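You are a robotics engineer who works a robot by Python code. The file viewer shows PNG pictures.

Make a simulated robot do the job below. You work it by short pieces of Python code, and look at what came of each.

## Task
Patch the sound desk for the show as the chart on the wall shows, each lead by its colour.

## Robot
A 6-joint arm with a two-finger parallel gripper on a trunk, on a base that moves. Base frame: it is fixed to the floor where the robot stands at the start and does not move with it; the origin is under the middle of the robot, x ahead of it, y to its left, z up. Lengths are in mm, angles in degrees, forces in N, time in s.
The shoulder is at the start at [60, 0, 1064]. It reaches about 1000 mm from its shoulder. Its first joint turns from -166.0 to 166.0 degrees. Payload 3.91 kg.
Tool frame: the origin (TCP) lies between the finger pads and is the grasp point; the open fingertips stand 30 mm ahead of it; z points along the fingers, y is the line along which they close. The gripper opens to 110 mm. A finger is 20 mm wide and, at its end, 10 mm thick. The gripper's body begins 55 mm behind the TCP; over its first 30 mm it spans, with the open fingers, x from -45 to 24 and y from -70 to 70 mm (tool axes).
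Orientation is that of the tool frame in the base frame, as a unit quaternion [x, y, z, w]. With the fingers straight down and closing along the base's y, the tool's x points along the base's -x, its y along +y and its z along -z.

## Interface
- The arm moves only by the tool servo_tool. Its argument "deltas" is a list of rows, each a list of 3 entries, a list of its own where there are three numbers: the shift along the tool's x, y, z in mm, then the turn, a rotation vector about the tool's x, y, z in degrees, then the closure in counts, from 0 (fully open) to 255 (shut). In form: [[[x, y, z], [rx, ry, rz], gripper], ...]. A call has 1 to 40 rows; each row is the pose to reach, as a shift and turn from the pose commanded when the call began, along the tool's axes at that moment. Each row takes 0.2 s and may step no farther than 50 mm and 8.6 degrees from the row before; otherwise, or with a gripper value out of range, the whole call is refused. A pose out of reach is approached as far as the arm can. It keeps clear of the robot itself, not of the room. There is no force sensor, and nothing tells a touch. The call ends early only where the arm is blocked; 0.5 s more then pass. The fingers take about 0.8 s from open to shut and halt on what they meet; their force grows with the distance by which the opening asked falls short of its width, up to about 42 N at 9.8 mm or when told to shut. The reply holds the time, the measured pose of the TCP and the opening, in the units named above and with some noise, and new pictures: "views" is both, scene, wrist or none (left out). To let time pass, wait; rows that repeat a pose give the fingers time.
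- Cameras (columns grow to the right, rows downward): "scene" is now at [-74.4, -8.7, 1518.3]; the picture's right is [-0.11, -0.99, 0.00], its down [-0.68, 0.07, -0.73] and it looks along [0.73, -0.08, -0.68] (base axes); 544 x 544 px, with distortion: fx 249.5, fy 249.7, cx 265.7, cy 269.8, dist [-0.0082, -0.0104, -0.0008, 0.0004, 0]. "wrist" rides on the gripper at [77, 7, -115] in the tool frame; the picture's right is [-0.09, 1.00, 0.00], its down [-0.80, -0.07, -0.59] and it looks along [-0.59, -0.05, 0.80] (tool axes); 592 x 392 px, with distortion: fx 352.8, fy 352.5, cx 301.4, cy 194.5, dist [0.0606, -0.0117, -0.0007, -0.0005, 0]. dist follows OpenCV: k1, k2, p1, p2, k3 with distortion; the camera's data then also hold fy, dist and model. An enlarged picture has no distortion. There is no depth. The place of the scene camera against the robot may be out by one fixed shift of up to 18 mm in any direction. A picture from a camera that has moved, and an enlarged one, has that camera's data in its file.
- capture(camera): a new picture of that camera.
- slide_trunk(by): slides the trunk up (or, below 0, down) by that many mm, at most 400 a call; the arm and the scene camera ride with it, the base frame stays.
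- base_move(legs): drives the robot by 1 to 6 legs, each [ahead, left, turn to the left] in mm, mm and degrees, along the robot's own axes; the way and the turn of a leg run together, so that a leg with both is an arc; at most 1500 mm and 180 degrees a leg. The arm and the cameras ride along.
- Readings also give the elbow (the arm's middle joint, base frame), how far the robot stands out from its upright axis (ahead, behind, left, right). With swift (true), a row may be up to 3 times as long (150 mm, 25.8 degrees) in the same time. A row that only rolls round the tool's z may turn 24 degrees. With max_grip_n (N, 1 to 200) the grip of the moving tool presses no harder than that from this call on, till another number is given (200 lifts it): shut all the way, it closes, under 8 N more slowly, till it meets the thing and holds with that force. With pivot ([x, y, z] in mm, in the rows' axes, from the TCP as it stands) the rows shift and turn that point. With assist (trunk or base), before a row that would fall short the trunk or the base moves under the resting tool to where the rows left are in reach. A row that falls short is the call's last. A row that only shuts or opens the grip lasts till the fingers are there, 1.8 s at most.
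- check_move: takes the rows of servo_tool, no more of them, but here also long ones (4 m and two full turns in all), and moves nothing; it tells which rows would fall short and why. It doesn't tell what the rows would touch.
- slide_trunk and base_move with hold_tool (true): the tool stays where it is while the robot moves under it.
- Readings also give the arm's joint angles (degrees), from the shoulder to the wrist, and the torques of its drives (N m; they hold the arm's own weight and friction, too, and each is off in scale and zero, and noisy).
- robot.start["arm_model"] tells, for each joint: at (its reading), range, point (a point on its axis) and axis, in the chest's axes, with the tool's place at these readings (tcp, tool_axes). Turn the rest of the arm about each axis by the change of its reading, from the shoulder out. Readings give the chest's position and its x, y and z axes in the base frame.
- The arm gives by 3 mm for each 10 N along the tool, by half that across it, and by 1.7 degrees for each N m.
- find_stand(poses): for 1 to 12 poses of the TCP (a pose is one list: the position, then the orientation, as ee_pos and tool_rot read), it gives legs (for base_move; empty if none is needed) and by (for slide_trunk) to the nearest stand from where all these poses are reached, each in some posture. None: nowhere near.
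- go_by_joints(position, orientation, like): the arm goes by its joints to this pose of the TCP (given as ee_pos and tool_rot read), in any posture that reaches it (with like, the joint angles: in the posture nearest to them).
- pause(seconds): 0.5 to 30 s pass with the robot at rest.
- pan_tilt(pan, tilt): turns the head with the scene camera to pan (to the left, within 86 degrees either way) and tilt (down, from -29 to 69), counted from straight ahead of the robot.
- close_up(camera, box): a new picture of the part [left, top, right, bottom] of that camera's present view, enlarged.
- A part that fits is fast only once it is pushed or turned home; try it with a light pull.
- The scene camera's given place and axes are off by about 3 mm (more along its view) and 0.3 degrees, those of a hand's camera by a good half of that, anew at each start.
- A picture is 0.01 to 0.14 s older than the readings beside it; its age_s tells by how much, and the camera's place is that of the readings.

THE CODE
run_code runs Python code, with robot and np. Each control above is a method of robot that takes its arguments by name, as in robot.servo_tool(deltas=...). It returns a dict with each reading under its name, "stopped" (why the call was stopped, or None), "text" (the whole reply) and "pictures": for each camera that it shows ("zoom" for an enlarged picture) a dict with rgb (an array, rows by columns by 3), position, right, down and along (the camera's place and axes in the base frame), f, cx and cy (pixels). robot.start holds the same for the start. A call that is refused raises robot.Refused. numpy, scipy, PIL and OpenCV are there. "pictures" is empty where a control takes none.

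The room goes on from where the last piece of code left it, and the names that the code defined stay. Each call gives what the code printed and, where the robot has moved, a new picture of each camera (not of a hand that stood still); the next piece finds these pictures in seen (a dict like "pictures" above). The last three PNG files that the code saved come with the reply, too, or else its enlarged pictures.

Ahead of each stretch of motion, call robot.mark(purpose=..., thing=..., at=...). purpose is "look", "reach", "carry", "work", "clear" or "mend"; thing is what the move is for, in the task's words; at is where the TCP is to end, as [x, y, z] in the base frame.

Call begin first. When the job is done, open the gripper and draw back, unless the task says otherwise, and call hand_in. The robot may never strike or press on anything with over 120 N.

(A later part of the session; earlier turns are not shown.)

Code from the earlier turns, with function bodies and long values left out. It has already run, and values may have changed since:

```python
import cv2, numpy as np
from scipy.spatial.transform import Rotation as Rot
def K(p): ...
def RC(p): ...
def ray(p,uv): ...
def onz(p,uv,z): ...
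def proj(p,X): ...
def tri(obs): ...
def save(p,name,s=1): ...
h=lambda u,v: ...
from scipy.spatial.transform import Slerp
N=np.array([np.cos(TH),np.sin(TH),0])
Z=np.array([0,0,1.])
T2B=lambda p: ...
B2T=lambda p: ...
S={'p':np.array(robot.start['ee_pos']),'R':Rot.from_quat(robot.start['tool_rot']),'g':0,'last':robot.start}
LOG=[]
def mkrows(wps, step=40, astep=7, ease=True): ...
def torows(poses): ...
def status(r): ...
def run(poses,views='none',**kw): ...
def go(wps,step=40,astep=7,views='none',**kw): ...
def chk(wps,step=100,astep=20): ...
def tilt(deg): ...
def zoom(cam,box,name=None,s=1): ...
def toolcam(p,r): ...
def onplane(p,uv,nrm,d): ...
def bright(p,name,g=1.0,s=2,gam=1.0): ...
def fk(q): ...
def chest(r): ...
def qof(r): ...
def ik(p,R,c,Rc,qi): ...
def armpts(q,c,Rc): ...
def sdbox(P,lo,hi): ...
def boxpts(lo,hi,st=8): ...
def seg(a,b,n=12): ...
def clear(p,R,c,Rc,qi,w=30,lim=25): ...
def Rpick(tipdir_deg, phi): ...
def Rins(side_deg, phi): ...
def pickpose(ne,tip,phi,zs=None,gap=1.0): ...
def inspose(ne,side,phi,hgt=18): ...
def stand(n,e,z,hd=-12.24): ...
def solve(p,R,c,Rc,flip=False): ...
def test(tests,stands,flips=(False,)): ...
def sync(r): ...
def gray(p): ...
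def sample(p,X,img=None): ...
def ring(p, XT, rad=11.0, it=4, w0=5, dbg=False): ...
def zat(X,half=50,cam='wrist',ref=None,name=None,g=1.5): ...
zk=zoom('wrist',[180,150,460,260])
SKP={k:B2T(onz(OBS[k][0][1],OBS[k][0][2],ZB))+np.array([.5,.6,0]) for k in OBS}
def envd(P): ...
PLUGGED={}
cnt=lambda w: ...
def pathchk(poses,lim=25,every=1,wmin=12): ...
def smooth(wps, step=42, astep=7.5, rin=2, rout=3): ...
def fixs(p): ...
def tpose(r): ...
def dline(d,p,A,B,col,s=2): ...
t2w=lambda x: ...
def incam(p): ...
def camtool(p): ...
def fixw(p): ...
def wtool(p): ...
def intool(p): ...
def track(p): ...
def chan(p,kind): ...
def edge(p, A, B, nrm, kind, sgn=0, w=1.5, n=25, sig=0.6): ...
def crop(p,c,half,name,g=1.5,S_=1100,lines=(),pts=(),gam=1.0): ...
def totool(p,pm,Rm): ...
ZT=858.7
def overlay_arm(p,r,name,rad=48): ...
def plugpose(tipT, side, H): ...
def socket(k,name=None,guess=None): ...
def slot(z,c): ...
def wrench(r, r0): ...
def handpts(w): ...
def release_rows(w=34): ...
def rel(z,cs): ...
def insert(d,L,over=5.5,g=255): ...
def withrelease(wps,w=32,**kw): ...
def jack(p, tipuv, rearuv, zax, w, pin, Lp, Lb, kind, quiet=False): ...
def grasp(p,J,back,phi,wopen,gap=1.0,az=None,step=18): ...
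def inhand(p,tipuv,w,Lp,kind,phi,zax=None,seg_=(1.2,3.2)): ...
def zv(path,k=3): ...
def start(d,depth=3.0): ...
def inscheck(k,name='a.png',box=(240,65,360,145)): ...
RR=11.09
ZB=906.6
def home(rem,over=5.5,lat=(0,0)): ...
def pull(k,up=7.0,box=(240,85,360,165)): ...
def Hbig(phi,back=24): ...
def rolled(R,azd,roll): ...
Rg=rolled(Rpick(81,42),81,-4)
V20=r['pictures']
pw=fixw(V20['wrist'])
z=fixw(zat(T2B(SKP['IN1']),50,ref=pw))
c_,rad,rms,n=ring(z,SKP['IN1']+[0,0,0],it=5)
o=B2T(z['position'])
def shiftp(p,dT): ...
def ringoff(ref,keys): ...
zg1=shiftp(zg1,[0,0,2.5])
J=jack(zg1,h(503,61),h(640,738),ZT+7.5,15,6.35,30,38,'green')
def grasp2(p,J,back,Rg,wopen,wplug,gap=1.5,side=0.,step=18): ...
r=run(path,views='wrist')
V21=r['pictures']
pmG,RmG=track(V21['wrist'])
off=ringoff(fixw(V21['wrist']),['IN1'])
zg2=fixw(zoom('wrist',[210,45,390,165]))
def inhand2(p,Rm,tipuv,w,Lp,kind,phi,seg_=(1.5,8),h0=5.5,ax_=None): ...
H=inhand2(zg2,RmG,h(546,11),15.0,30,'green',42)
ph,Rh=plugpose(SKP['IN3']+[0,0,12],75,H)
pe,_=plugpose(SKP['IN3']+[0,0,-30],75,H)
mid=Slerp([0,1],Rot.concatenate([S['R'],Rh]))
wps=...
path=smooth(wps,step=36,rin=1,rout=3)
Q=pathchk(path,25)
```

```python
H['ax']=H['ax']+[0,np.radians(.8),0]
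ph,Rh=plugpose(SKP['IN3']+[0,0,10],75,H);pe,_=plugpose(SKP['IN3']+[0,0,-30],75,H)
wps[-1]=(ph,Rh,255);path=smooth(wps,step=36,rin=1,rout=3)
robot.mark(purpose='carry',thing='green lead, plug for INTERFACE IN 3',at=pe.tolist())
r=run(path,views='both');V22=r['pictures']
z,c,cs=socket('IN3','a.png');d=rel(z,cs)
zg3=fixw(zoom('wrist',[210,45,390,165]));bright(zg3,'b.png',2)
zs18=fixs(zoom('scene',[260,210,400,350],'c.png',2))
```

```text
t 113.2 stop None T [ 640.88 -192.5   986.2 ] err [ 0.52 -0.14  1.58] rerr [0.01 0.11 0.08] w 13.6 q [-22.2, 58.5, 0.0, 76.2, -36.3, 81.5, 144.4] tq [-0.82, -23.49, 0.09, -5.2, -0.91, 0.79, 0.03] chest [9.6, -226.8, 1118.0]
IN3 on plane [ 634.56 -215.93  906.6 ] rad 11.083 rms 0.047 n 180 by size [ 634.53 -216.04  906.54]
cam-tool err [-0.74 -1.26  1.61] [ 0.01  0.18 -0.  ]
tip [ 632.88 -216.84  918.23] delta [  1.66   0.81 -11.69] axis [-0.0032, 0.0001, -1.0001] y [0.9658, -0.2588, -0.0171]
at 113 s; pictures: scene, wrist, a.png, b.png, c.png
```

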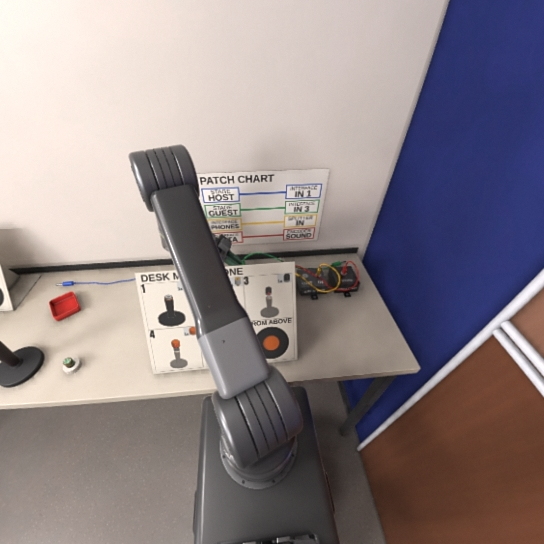

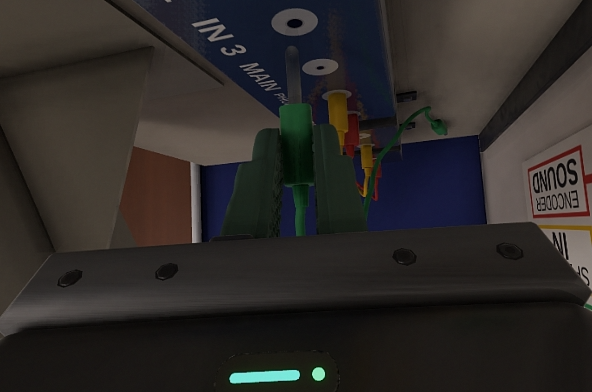

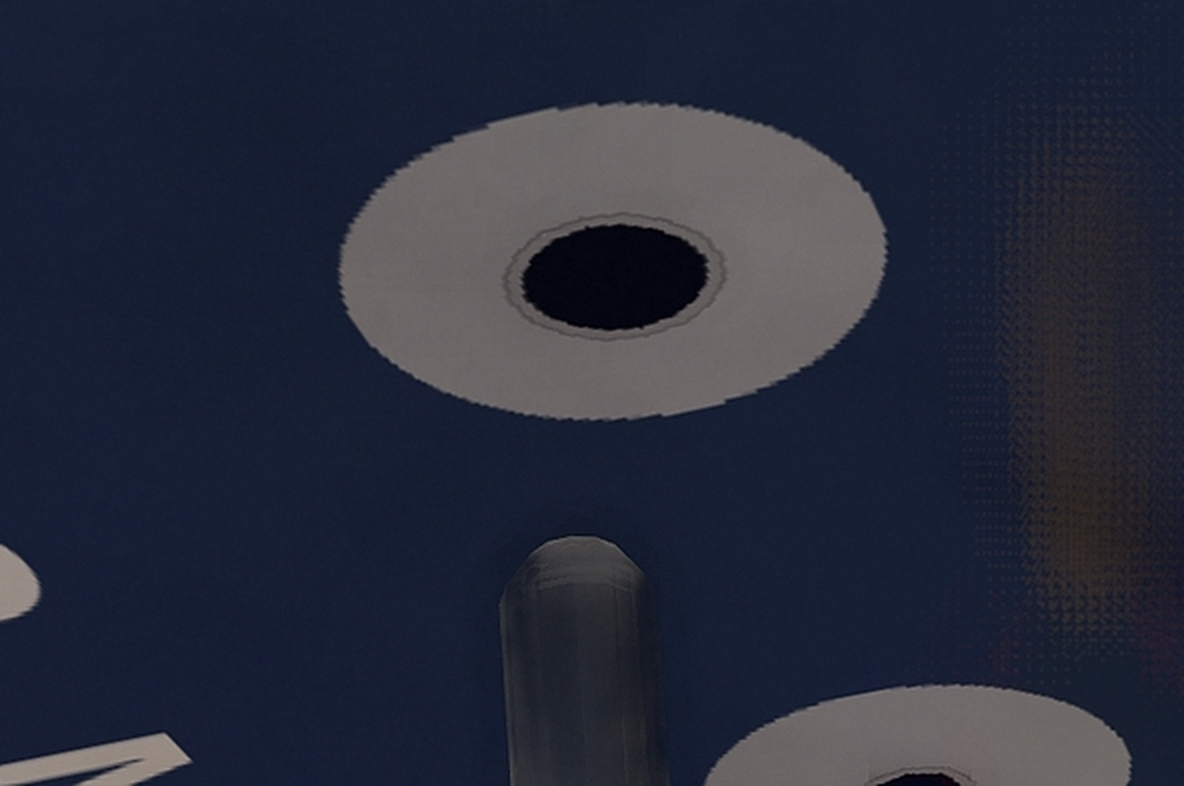

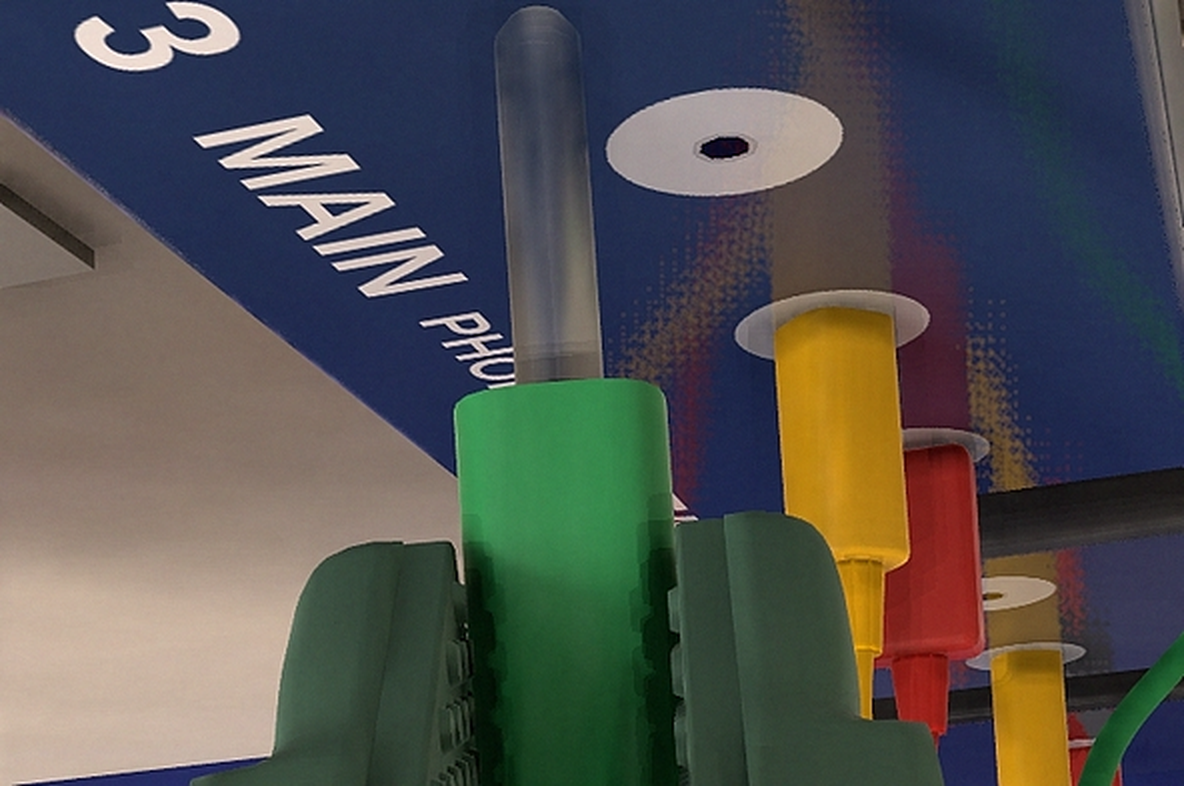

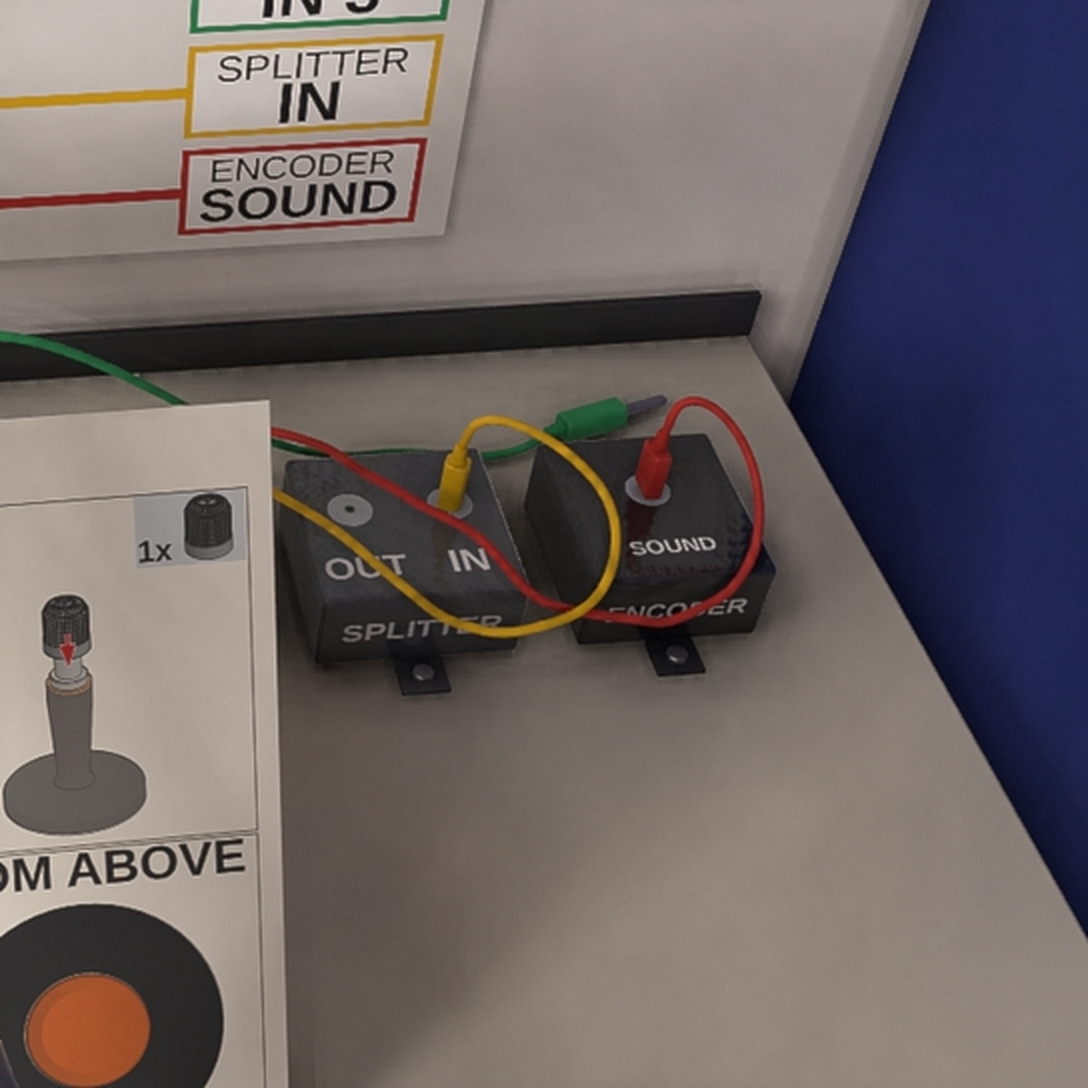

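```python
def pindia(p,H,Lp):
    t=intool(p);y=np.array([0,1.,0]);a=H['tip']-H['ax']*5;b=H['tip']-H['ax']*(Lp-7)
    o1=edge(t,a+y*3.175,b+y*3.175,y,'B',0,w=.45);o2=edge(t,a-y*3.175,b-y*3.175,-y,'B',0,w=.45);print('pin dia %.3f centre %.2f'%(6.35+np.nanmedian(o1+o2),np.nanmedian(o1-o2)/2),np.nanstd(o1).round(2),np.nanstd(o2).round(2))
ax0=H['ax']*[1,0,1]
H=inhand2(zg3,None,h(538,6),15.0,30,'green',42,ax_=ax0);H['ax']=(H['tip']-H['front'])/30;pindia(zg3,H,30)
def aim(z,cs):
    # correction that sets the plug upright and its tip over the socket: returns shift of the tip and turn (base frame)
    pm,Rm=wtool(z);a=Rm.apply(H['ax']/np.linalg.norm(H['ax']));rv=np.cross(a,-Z);d=cs-B2T(pm+Rm.apply(H['tip']));print('delta',d,'turn',np.degrees(B2T(rv)));return d,rv
def start2(d,rv,depth=4.0):
    p0=S['p'].copy();R0_=S['R'];tip0=p0+R0_.apply(H['tip']);lat=np.array([d[0],d[1],0]);hgt=-d[2]
    zs=[(.6,hgt*.3),(1,hgt*.6),(1,hgt-2.5),(1,hgt+.5),(1,hgt+depth)];rows=[]
    for a,b in zs:
        R=Rot.from_rotvec(rv*a)*R0_;rows.append((tip0+T2B(lat*a-[0,0,b])-R.apply(H['tip']),R,255))
    return run(rows,views='wrist')
rfree=LOG[-1];d,rv=aim(z,cs)
robot.mark(purpose='work',thing='green lead, plug into INTERFACE IN 3',at=(S['p']+T2B(d+[0,0,-30])).tolist())
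r=start2(d+[.3,-.1,0],rv,4.5);d=inscheck('IN3',box=(235,20,355,100))
```

```text
W 15.000 h above corner 5.29 vislen 31.16 front [12.28 -0.06 42.96] tipvis [35.43  0.13 63.82] pitch 42.03 yaw 0.36 spread 0.049 0.017
pin dia 6.450 centre -0.15 0.09 0.04
delta [  2.06   0.26 -11.83] turn [-0.12 -0.61  0.  ]
t 114.7 stop None T [ 641.78 -193.33  968.3 ] err [-0.22 -1.27 -0.01] rerr [-0.42  0.22 -0.09] w 13.6 q [-22.3, 60.4, 0.0, 76.1, -37.0, 80.3, 146.2] tq [-1.26, -24.89, -0.21, -6.03, -0.55, -0.1, -0.01] chest [9.4, -227.2, 1117.9]
IN3 on plane [ 634.27 -215.76  906.6 ] rad 11.031 rms 0.045 n 163 by size [ 634.   -216.58  906.17]
cam-tool err [-1.64 -2.49  0.3 ] [-0.42  0.14 -0.22]
ring(by size) - tip [0.1  1.27 5.28] force [-0.89 -0.88 -2.48]
at 115 s; pictures: scene, wrist, a.png
```

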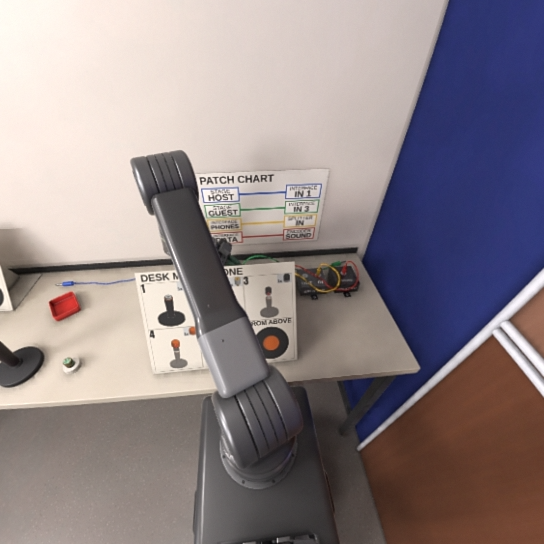

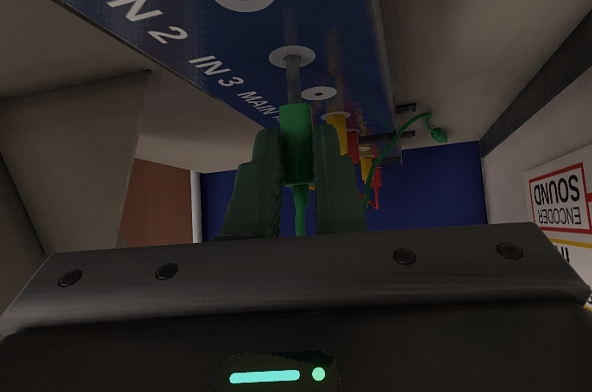

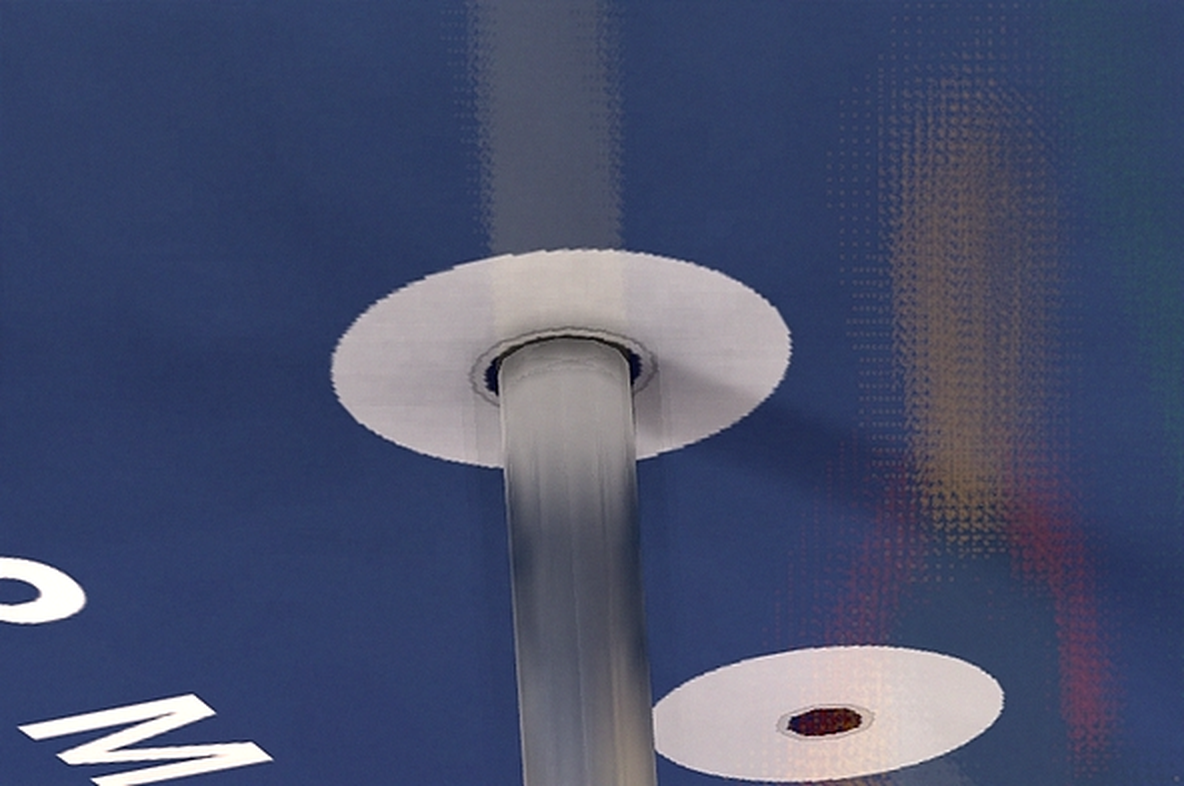

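```python
r=home(25.2,5.5,lat=(-.25,-.7));d=inscheck('IN3',box=(240,65,360,145))
```

```text
t 116.3 stop None T [ 640.5  -192.18  942.5 ] err [-1.24  0.59  4.89] rerr [-0.84  0.31  0.09] w 13.6 q [-22.3, 63.2, 0.0, 75.7, -37.6, 78.6, 147.8] tq [-2.25, -16.86, -0.59, -3.66, 1.2, -2.52, 0.08] chest [8.3, -228.1, 1118.2]
IN3 on plane [ 634.76 -216.37  906.6 ] rad 11.027 rms 0.050 n 135 by size [ 634.47 -217.24  906.29]
cam-tool err [-1.11 -2.25  5.8 ] [-0.81  0.18  0.02]
ring(by size) - tip [ 0.25  1.55 30.43] force [ 0.32 -2.71 13.6 ]
at 116 s; pictures: scene, wrist, a.png
```

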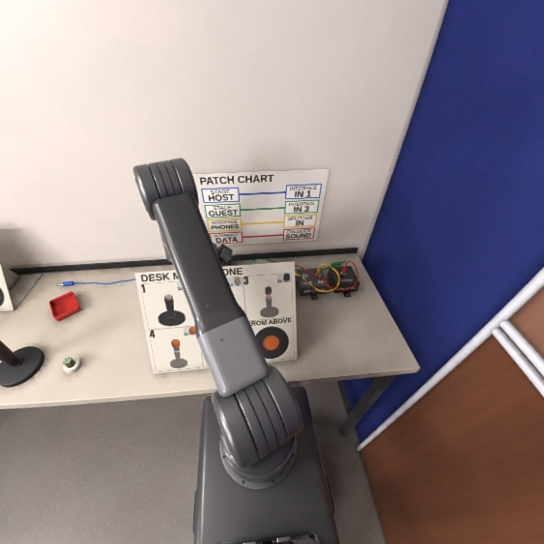

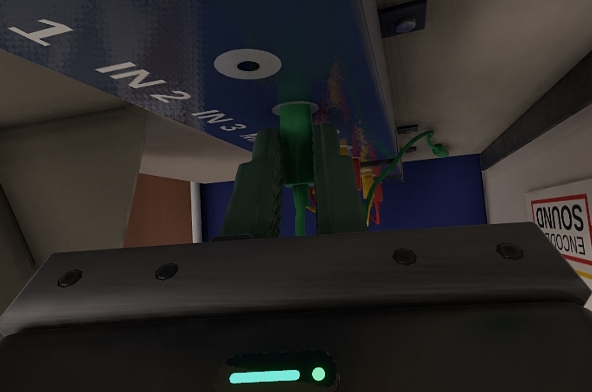

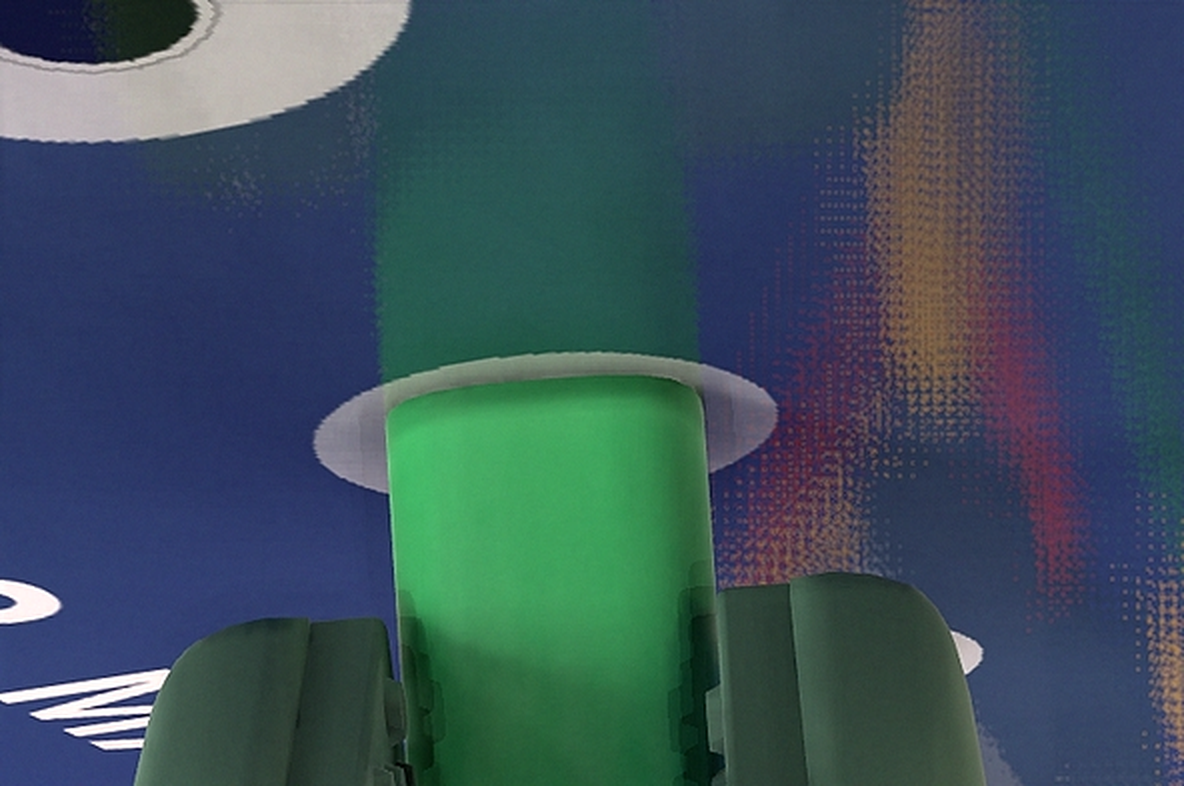

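```python
d=pull('IN3',6.8,box=(240,65,360,145))
PLUGGED['IN3']=(SKP['IN3'],52)
zs19=fixs(zoom('scene',[290,225,380,315],'b.png',2))
```

```text
t 117.1 stop None T [ 640.41 -192.71  942.7 ] err [-1.33  0.06 -1.71] rerr [-0.27  0.06  0.04] w 13.6 q [-22.2, 62.8, 0.0, 76.2, -37.4, 78.1, 147.7] tq [-1.12, -26.63, -0.1, -5.25, -0.96, 0.85, -0.1] chest [8.7, -226.9, 1119.3]
IN3 on plane [ 634.82 -215.83  906.6 ] rad 11.075 rms 0.041 n 135 by size [ 634.75 -216.04  906.53]
cam-tool err [-0.93 -1.5  -0.61] [-0.4   0.05 -0.04]
ring(by size) - tip [ 0.21  1.53 30.46] force [ 2.55 -0.44 -7.12]
at 117 s; pictures: scene, wrist, a.png, b.png
```

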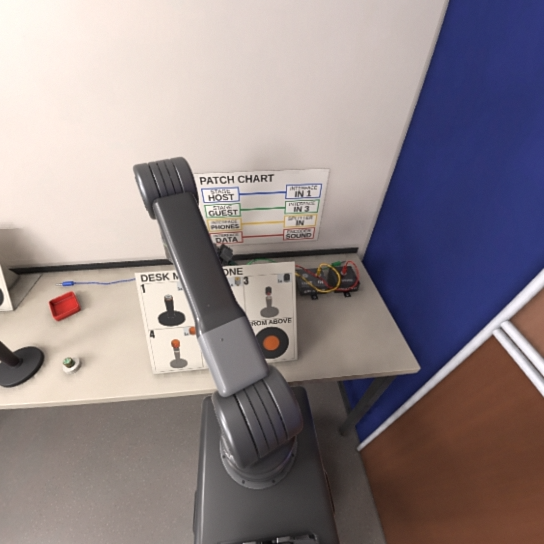

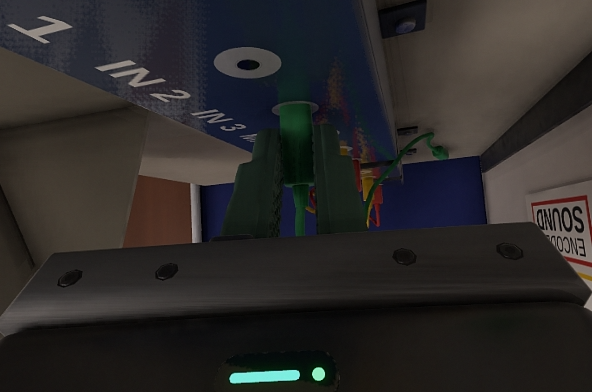

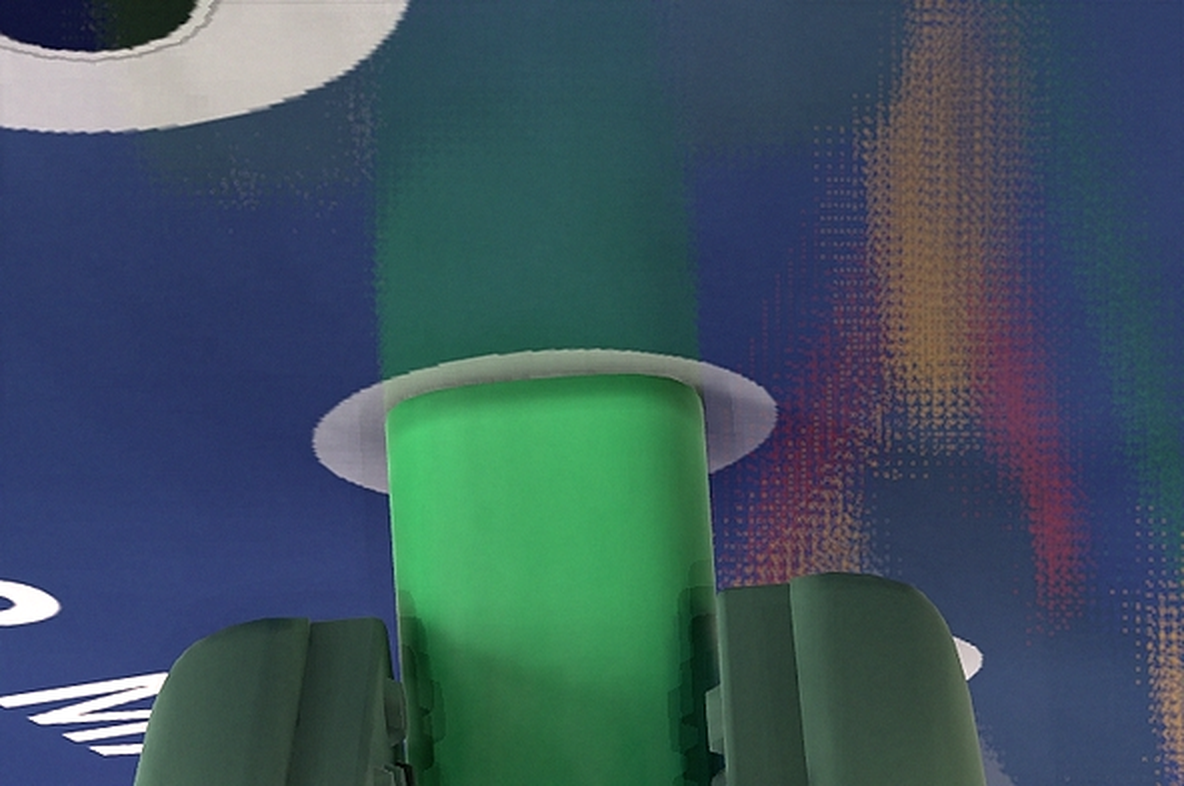

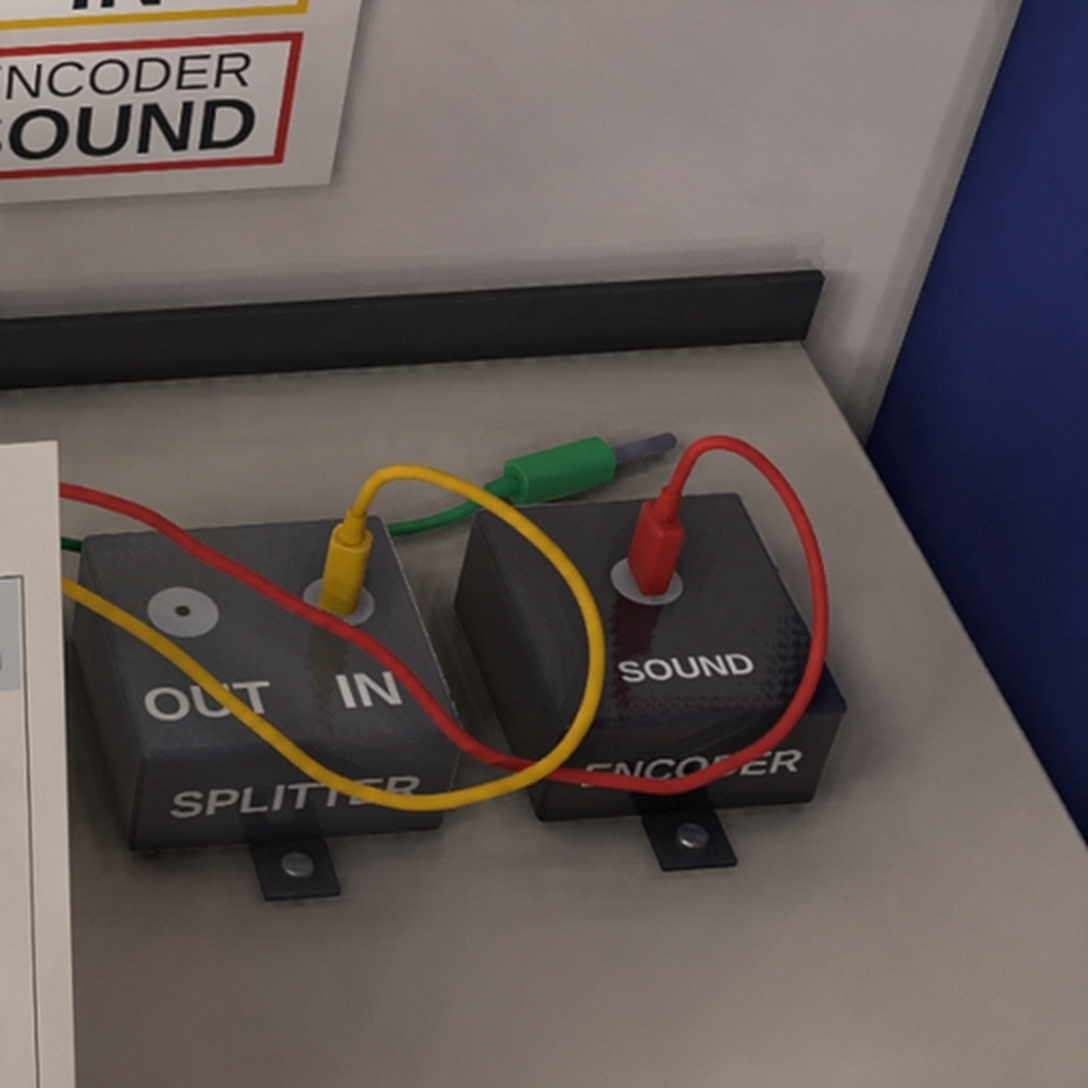

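```python
zax=ZT+7.5
P=[B2T(onz(zs19,h(*uv),zax)) for uv in[(675,440),(610,457),(512,483)]];dd=(P[0]-P[2])/np.linalg.norm(P[0]-P[2]);az=np.degrees(np.arctan2(dd[1],dd[0]));print(P,az)
G=P[1]-dd*24
c,Rc=chest(S['last'])
for a in(az,az-4,az-8):
    for phi in(42,44):
        p,R=pickpose(G,a,phi,gap=2);q=solve(p,R,c,Rc);o=clear(p,R,c,Rc,q,w=28,lim=30)[1];o.pop('finger-table');print(round(a),phi,q.round(0),o)
```

```text
[array([ 736.62, -653.38,  866.2 ]), array([ 730.21, -627.28,  866.2 ]), array([ 720.5 , -588.48,  866.2 ])] -76.05467902584
-76 42 [ 21.  69.  72. -74.  35. -63.] {'finger-enc': 16.5, 'body-wall': 23.0, 'body-split': 11.1, 'body-enc': 7.2, 'body-plugSOUND': 24.8, 'body-plugSPL': 16.2, 'wrist-plugSPL': 27.9, 'fore-card': 21.2, 'upper-card': 14.4}
-76 44 [ 21.  70.  73. -78.  36. -59.] {'finger-enc': 15.6, 'body-wall': 23.7, 'body-split': 7.5, 'body-enc': 5.2, 'body-plugSOUND': 24.8, 'body-plugSPL': 11.6, 'wrist-plugSPL': 25.0, 'fore-card': 17.8, 'fore-plugDATA': 24.7, 'upper-card': 11.8}
-80 42 [ 20.  70.  70. -69.  38. -64.] {'finger-enc': 19.1, 'body-wall': 20.0, 'body-split': 13.3, 'body-enc': 8.9, 'body-plugSOUND': 27.5, 'body-plugSPL': 16.6, 'fore-card': 24.7, 'fore-plugDATA': 29.7, 'upper-card': 14.1}
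-80 44 [ 20.  70.  71. -73.  39. -60.] {'finger-enc': 18.4, 'body-wall': 20.6, 'body-split': 10.2, 'body-enc': 8.5, 'body-plugSOUND': 27.4, 'body-plugSPL': 13.3, 'fore-card': 21.6, 'fore-plugDATA': 22.8, 'upper-card': 11.4}
-84 42 [ 19.  71.  67. -65.  42. -64.] {'finger-enc': 21.8, 'body-wall': 17.2, 'body-split': 17.8, 'body-enc': 12.2, 'body-plugSOUND': 29.9, 'body-plugSPL': 20.9, 'fore-card': 27.8, 'upper-card': 14.0}
-84 44 [ 19.  71.  68. -69.  43. -61.] {'finger-enc': 21.5, 'body-wall': 17.6, 'body-split': 15.6, 'body-enc': 11.7, 'body-plugSPL': 19.3, 'fore-card': 25.0, 'fore-plugDATA': 24.9, 'upper-card': 11.4}
at 117 s; pictures: none, as the robot has not moved
```

```python
pg,Rg=pickpose(G,-78,42,gap=2);hov=pg+Z*42
p0,R0_=S['p'].copy(),S['R']
def rollpath(Ra,Rb,sign):
    # orientation path: swing the tool's axis directly and roll about it in the given sense
    za,zb=Ra.apply([0,0,1]),Rb.apply([0,0,1]);axs=np.cross(za,zb);sw=axs/np.linalg.norm(axs)*np.arccos(np.clip(za@zb,-1,1))
    rest=((Rot.from_rotvec(sw)*Ra).inv()*Rb).as_rotvec()[2]
    if np.sign(rest)!=sign: rest+=sign*2*np.pi
    print('roll',np.degrees(rest))
    return lambda t,ts=None:Rot.from_rotvec(sw*(t if ts is None else ts))*Ra*Rot.from_rotvec([0,0,rest*t])
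f=rollpath(R0_,Rg,-1)
path=withrelease([(p0-R0_.apply([0,0,32])+Z*18,R0_,cnt(30)),(T2B([665,-230,1060]),f(.2),cnt(30)),(T2B([690,-380,1075]),f(.5),cnt(30)),(T2B([712,-530,1040]),f(.82),cnt(30)),(hov+Z*30,f(.98),cnt(30)),(hov,Rg,cnt(30))],w=30,astep=8.2,rin=1,rout=2)
Q=pathchk(path,25)
```

```text
roll -199.18225805043332
29 rows {'finger-iface': (10.2, 0), 'finger-plugIN3': (2.4, 0), 'body-wall': (21.5, 28)}
 qend [ 20.  66.  72. -67.  38. -69.] min [-24.  49.  71. -67.  38. -69.] max [ 20.  66.  78. -36.  84. 147.] maxstep [ 2.  3.  1.  3.  3. 10.] min|q5| 38.0
at 117 s; pictures: none, as the robot has not moved
```

```python
robot.mark(purpose='reach',thing='green lead, right plug',at=pg.tolist())
r=run(path,views='both');V23=r['pictures'];track(V23['wrist'])
zg4=fixw(zat(T2B(P[1]),100,name='a.png',g=1.8))
zs20=zoom('scene',[270,200,400,330],'b.png',2)
```

```text
t 123.9 stop None T [ 720.87 -593.77  930.8 ] err [-0.93 -2.15 -0.89] rerr [0.16 0.2  0.08] w 30.7 q [20.0, 65.4, 0.0, 71.7, -66.6, 38.2, -69.0] tq [-0.11, -27.13, -0.14, -5.39, -0.51, 0.19, -0.02] chest [7.1, -228.9, 1118.8]
cam-tool err [-1.94 -2.07 -0.64] [0.08 0.11 0.05]
at 124 s; pictures: scene, wrist, a.png, b.png
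```

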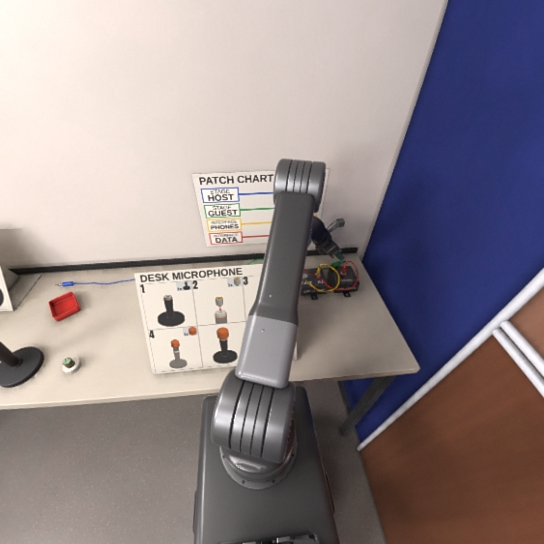

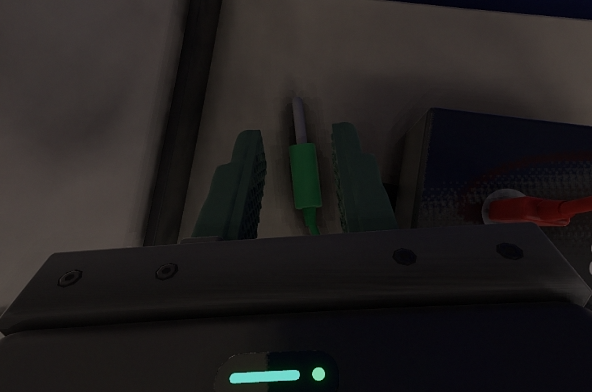

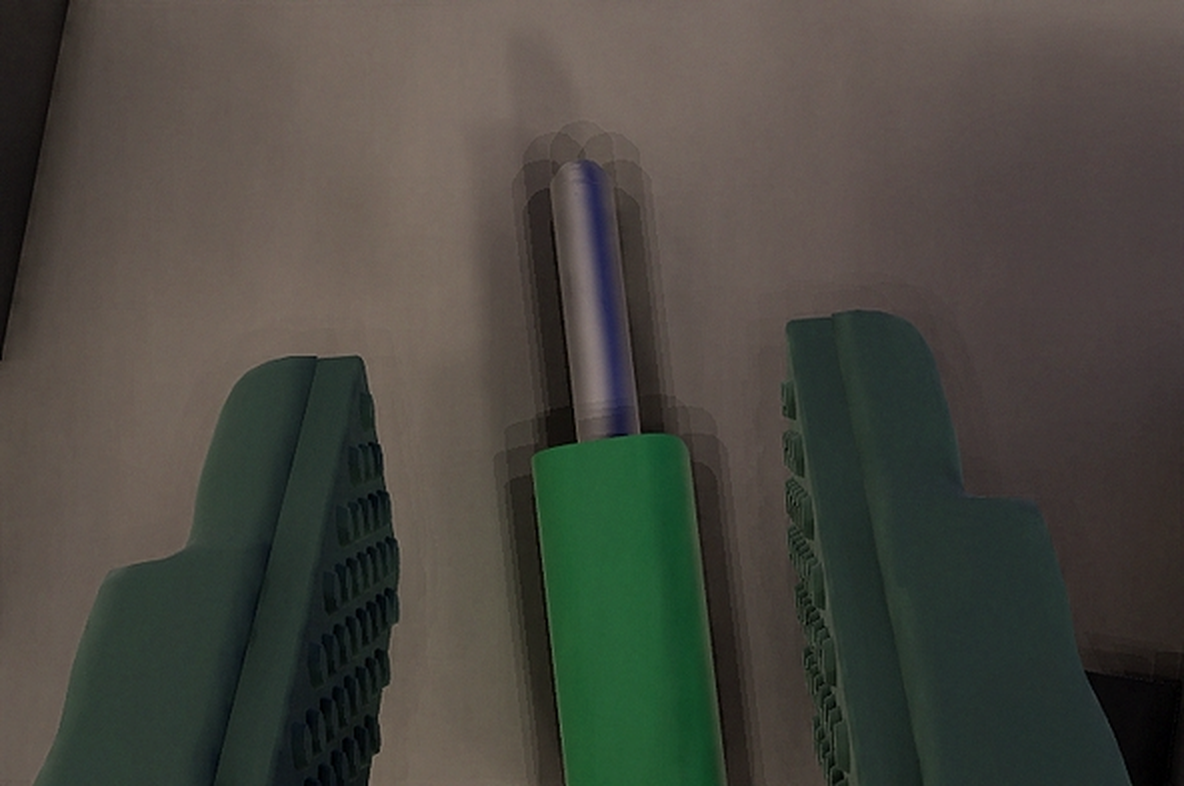

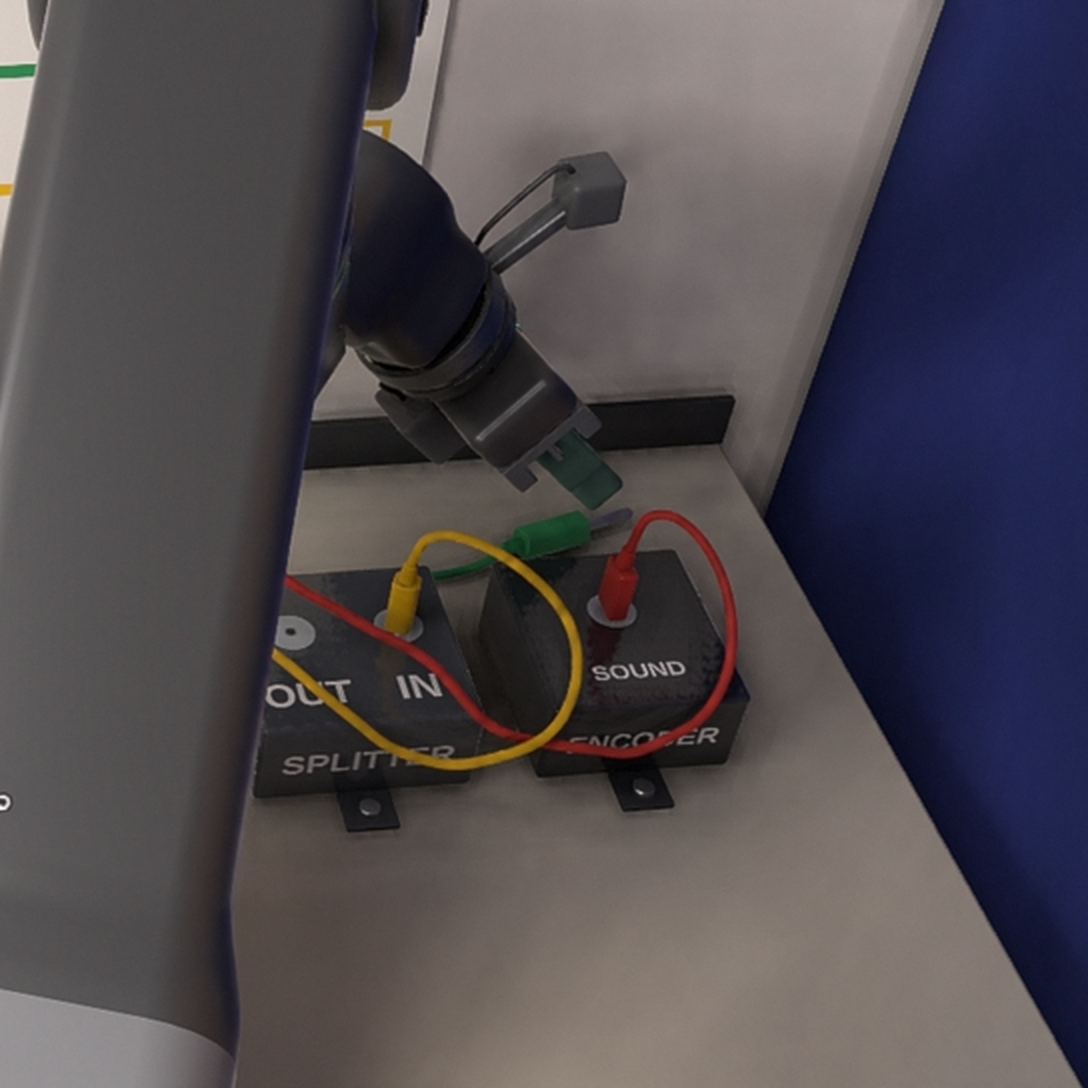

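```python
J=jack(zg4,h(581,160),h(643,770),ZT+7.5,15,6.35,30,34,'green')
Rg=Rpick(J['az']-1,42)
path=grasp2(zg4,J,24,Rg,26,15,gap=2.2);pathchk(path,15)
r=run(path,views='wrist');V24=r['pictures'];pmG,RmG=track(V24['wrist']);print('corner',B2T(pmG+RmG.apply([-10,0,30])))
zg5=fixw(zoom('wrist',[210,40,390,160]));bright(zg5,'a.png',2)
```

```text
tip [ 733.05 -652.03  866.2 ] front [ 725.64 -622.48  866.2 ] az -75.91 w 15.24 pinlen 30.46 bodylen nan pin 6.39
delta [ -2.65   6.81 -41.13]
6 rows {'finger-table': (2.9, 3), 'body-split': (12.0, 3), 'body-enc': (11.5, 3), 'body-plugSPL': (11.6, 3)}
 qend [ 20.  69.  73. -73.  36. -62.] min [ 20.  66.  72. -73.  36. -67.] max [ 20.  69.  73. -68.  38. -62.] maxstep [0. 1. 1. 3. 1. 3.] min|q5| 36.0
t 125.9 stop None T [ 716.94 -585.1   890.5 ] err [-1.96 -0.24 -0.05] rerr [ 0.34  0.01 -0.16] w 13.8 q [20.3, 68.8, 0.0, 73.1, -72.7, 35.7, -62.2] tq [-0.5, -26.57, -0.23, -5.32, -0.54, 0.46, 0.04] chest [7.2, -228.9, 1118.7]
cam-tool err [-2.13 -0.86  1.01] [ 0.35  0.09 -0.14]
corner [ 719.57 -597.86  862.49]
at 126 s; pictures: scene, wrist, a.png
```

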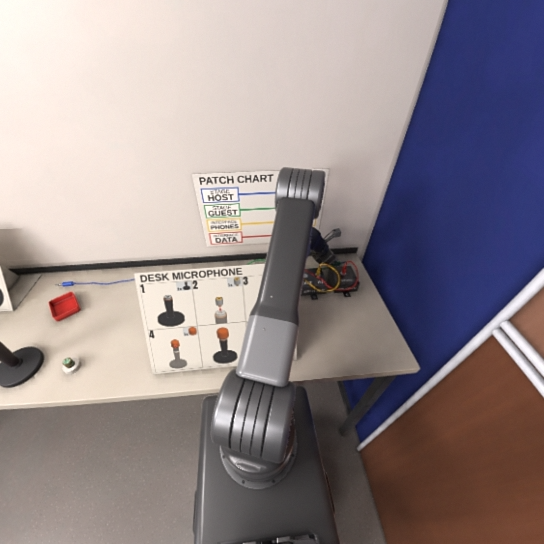

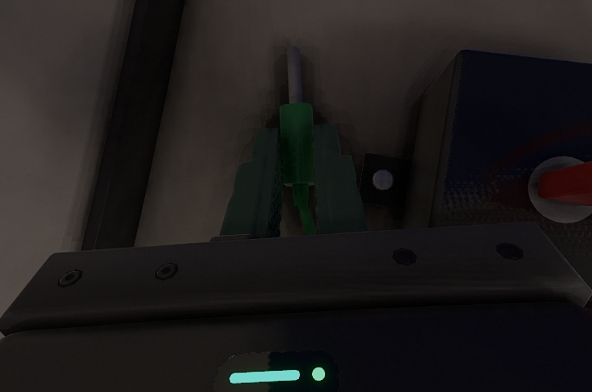

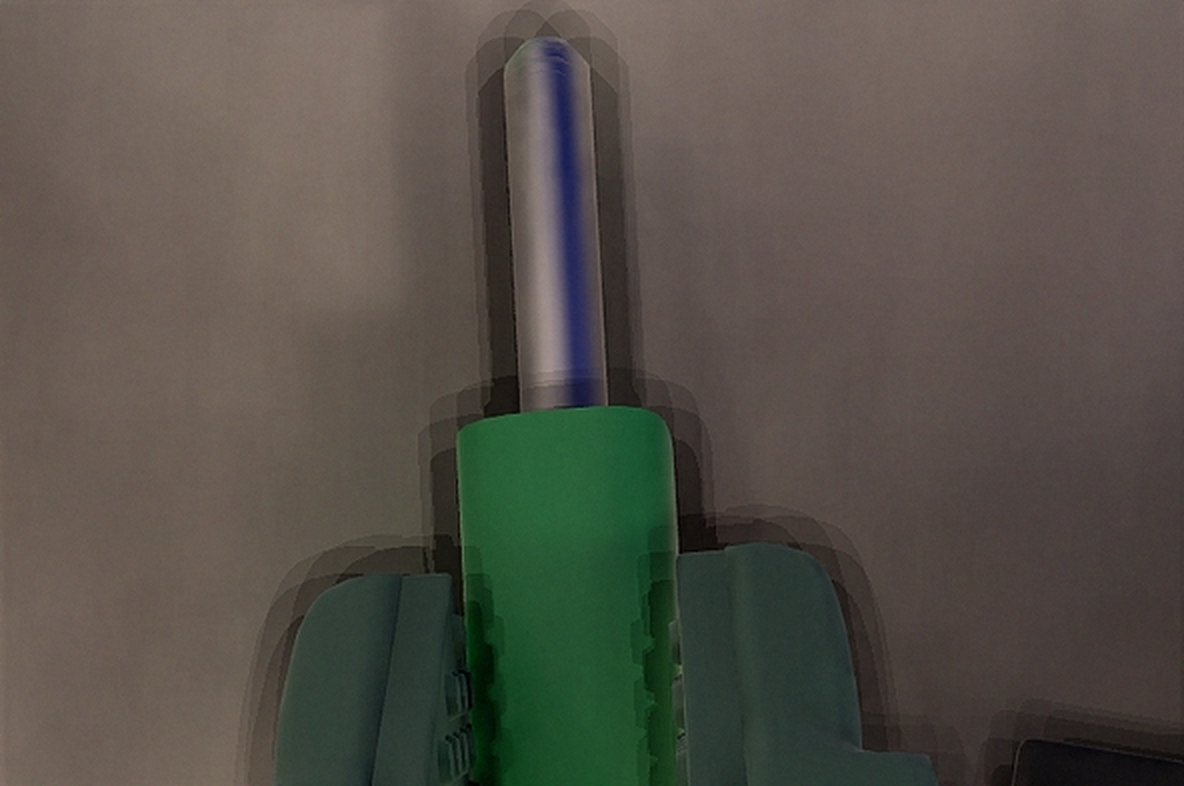

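```python
H=inhand2(zg5,RmG,h(547,38),15.04,30,'green',42);print(H,'table-based h',ZT+7.6-862.49);pindia(zg5,H,30)
ref=fixw(V24['wrist']);off=ringoff(ref,['SOUND'])
tests={'GUEST75':plugpose(SKP['GUEST']+[0,0,-30],75,Hbig(42)),'GUEST89':plugpose(SKP['GUEST']+[0,0,-30],89,Hbig(42)),'HOST80':plugpose(SKP['HOST']+[0,0,-30],80,Hbig(43)),'IN1 60':plugpose(SKP['IN1']+[0,0,-30],60,Hbig(43)),'IN1 55 steep':plugpose(SKP['IN1']+[0,0,-30],55,Hbig(52)),
'blR':pickpose((735,-11),-88,42,gap=2),'blL':pickpose((724,478),89,45,gap=2),'blLdrag':pickpose((725,290),89,50,gap=2)}
test(tests,[(55,60,1118),(55,140,1118),(55,220,1118)])
```

```text
W 15.040 h above corner 6.97 vislen 30.34 front [13.27  0.29 41.35] tipvis [35.94  0.89 61.51] pitch 41.64 yaw 1.14 spread 0.193 0.031
{'tip': array([35.69,  0.89, 61.28]), 'ax': array([ 0.75, -0.  ,  0.66]), 'front': array([13.27,  0.29, 41.35])} table-based h 3.810000000000059
pin dia 6.350 centre -0.28 0.03 0.03
SOUND off [-0.61 -1.06 -0.24] 0.032 97
(55, 60, 1118)
  GUEST75 [-15.  62.  79. -42.  73. 146.] {}
  GUEST89 [-16.  59.  89. -53.  63. 145.] {}
  HOST80 [-21.  62.  80. -41.  73. 146.] {}
  IN1 60 [ -2.  64.  73. -39.  77. 144.] {'wrist-wall': 35.6, 'fore-wall': 35.6}
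  IN1 55 steep [ -0.  62.  72. -32.  73. 142.] {'wrist-wall': 37.4, 'fore-wall': 37.4}
  blR [-11.  69.  70. -50.  60. -47.] {'wrist-wall': 27.2, 'fore-wall': 29.7}
  blL [-27.  72.  47.  54.  51.  86.] {'fore-wall': 36.5}
  blLdrag [-8. 69. 58. 60. 61. 65.] {'wrist-wall': 37.0, 'fore-wall': 9.4}
(55, 140, 1118)
  GUEST75 [ -7.  61.  82. -48.  68. 144.] {}
  GUEST89 [ -7.  58.  92. -60.  58. 144.] {}
  HOST80 [-13.  60.  84. -47.  67. 144.] {}
  IN1 60 [  5.  65.  71. -44.  74. 139.] {'wrist-wall': 35.6, 'fore-wall': 35.6}
  IN1 55 steep [  8.  63.  70. -35.  71. 136.] {'wrist-wall': 37.4, 'fore-wall': 37.4}
  blR [ -4.  69.  72. -54.  56. -50.] {'wrist-wall': 27.2, 'fore-wall': 29.7}
  blL [-20.  69.  53.  55.  53.  78.] {'fore-wall': 27.4}
  blLdrag [-1. 69. 58. 57. 66. 61.] {'wrist-wall': 37.0, 'fore-wall': 5.4}
(55, 220, 1118)
  GUEST75 [  1.  62.  82. -53.  64. 140.] {}
  GUEST89 [  2.  58.  92. -67.  54. 142.] {}
  HOST80 [ -4.  60.  86. -53.  63. 142.] {}
  IN1 60 [ 13.  67.  67. -48.  71. 134.] {'wrist-wall': 35.6, 'fore-wall': 35.6}
  IN1 55 steep [ 15.  65.  65. -38.  70. 130.] {'wrist-wall': 37.4, 'fore-wall': 37.4}
  blR [  4.  69.  71. -58.  52. -54.] {'wrist-wall': 27.2, 'fore-wall': 29.7}
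  blL [-13.  68.  57.  55.  57.  71.] {'fore-wall': 20.3}
  blLdrag [ 6. 70. 57. 54. 71. 58.] {'wrist-wall': 37.0, 'fore-wall': 2.7}
at 126 s; pictures: 274_zoom.png
```

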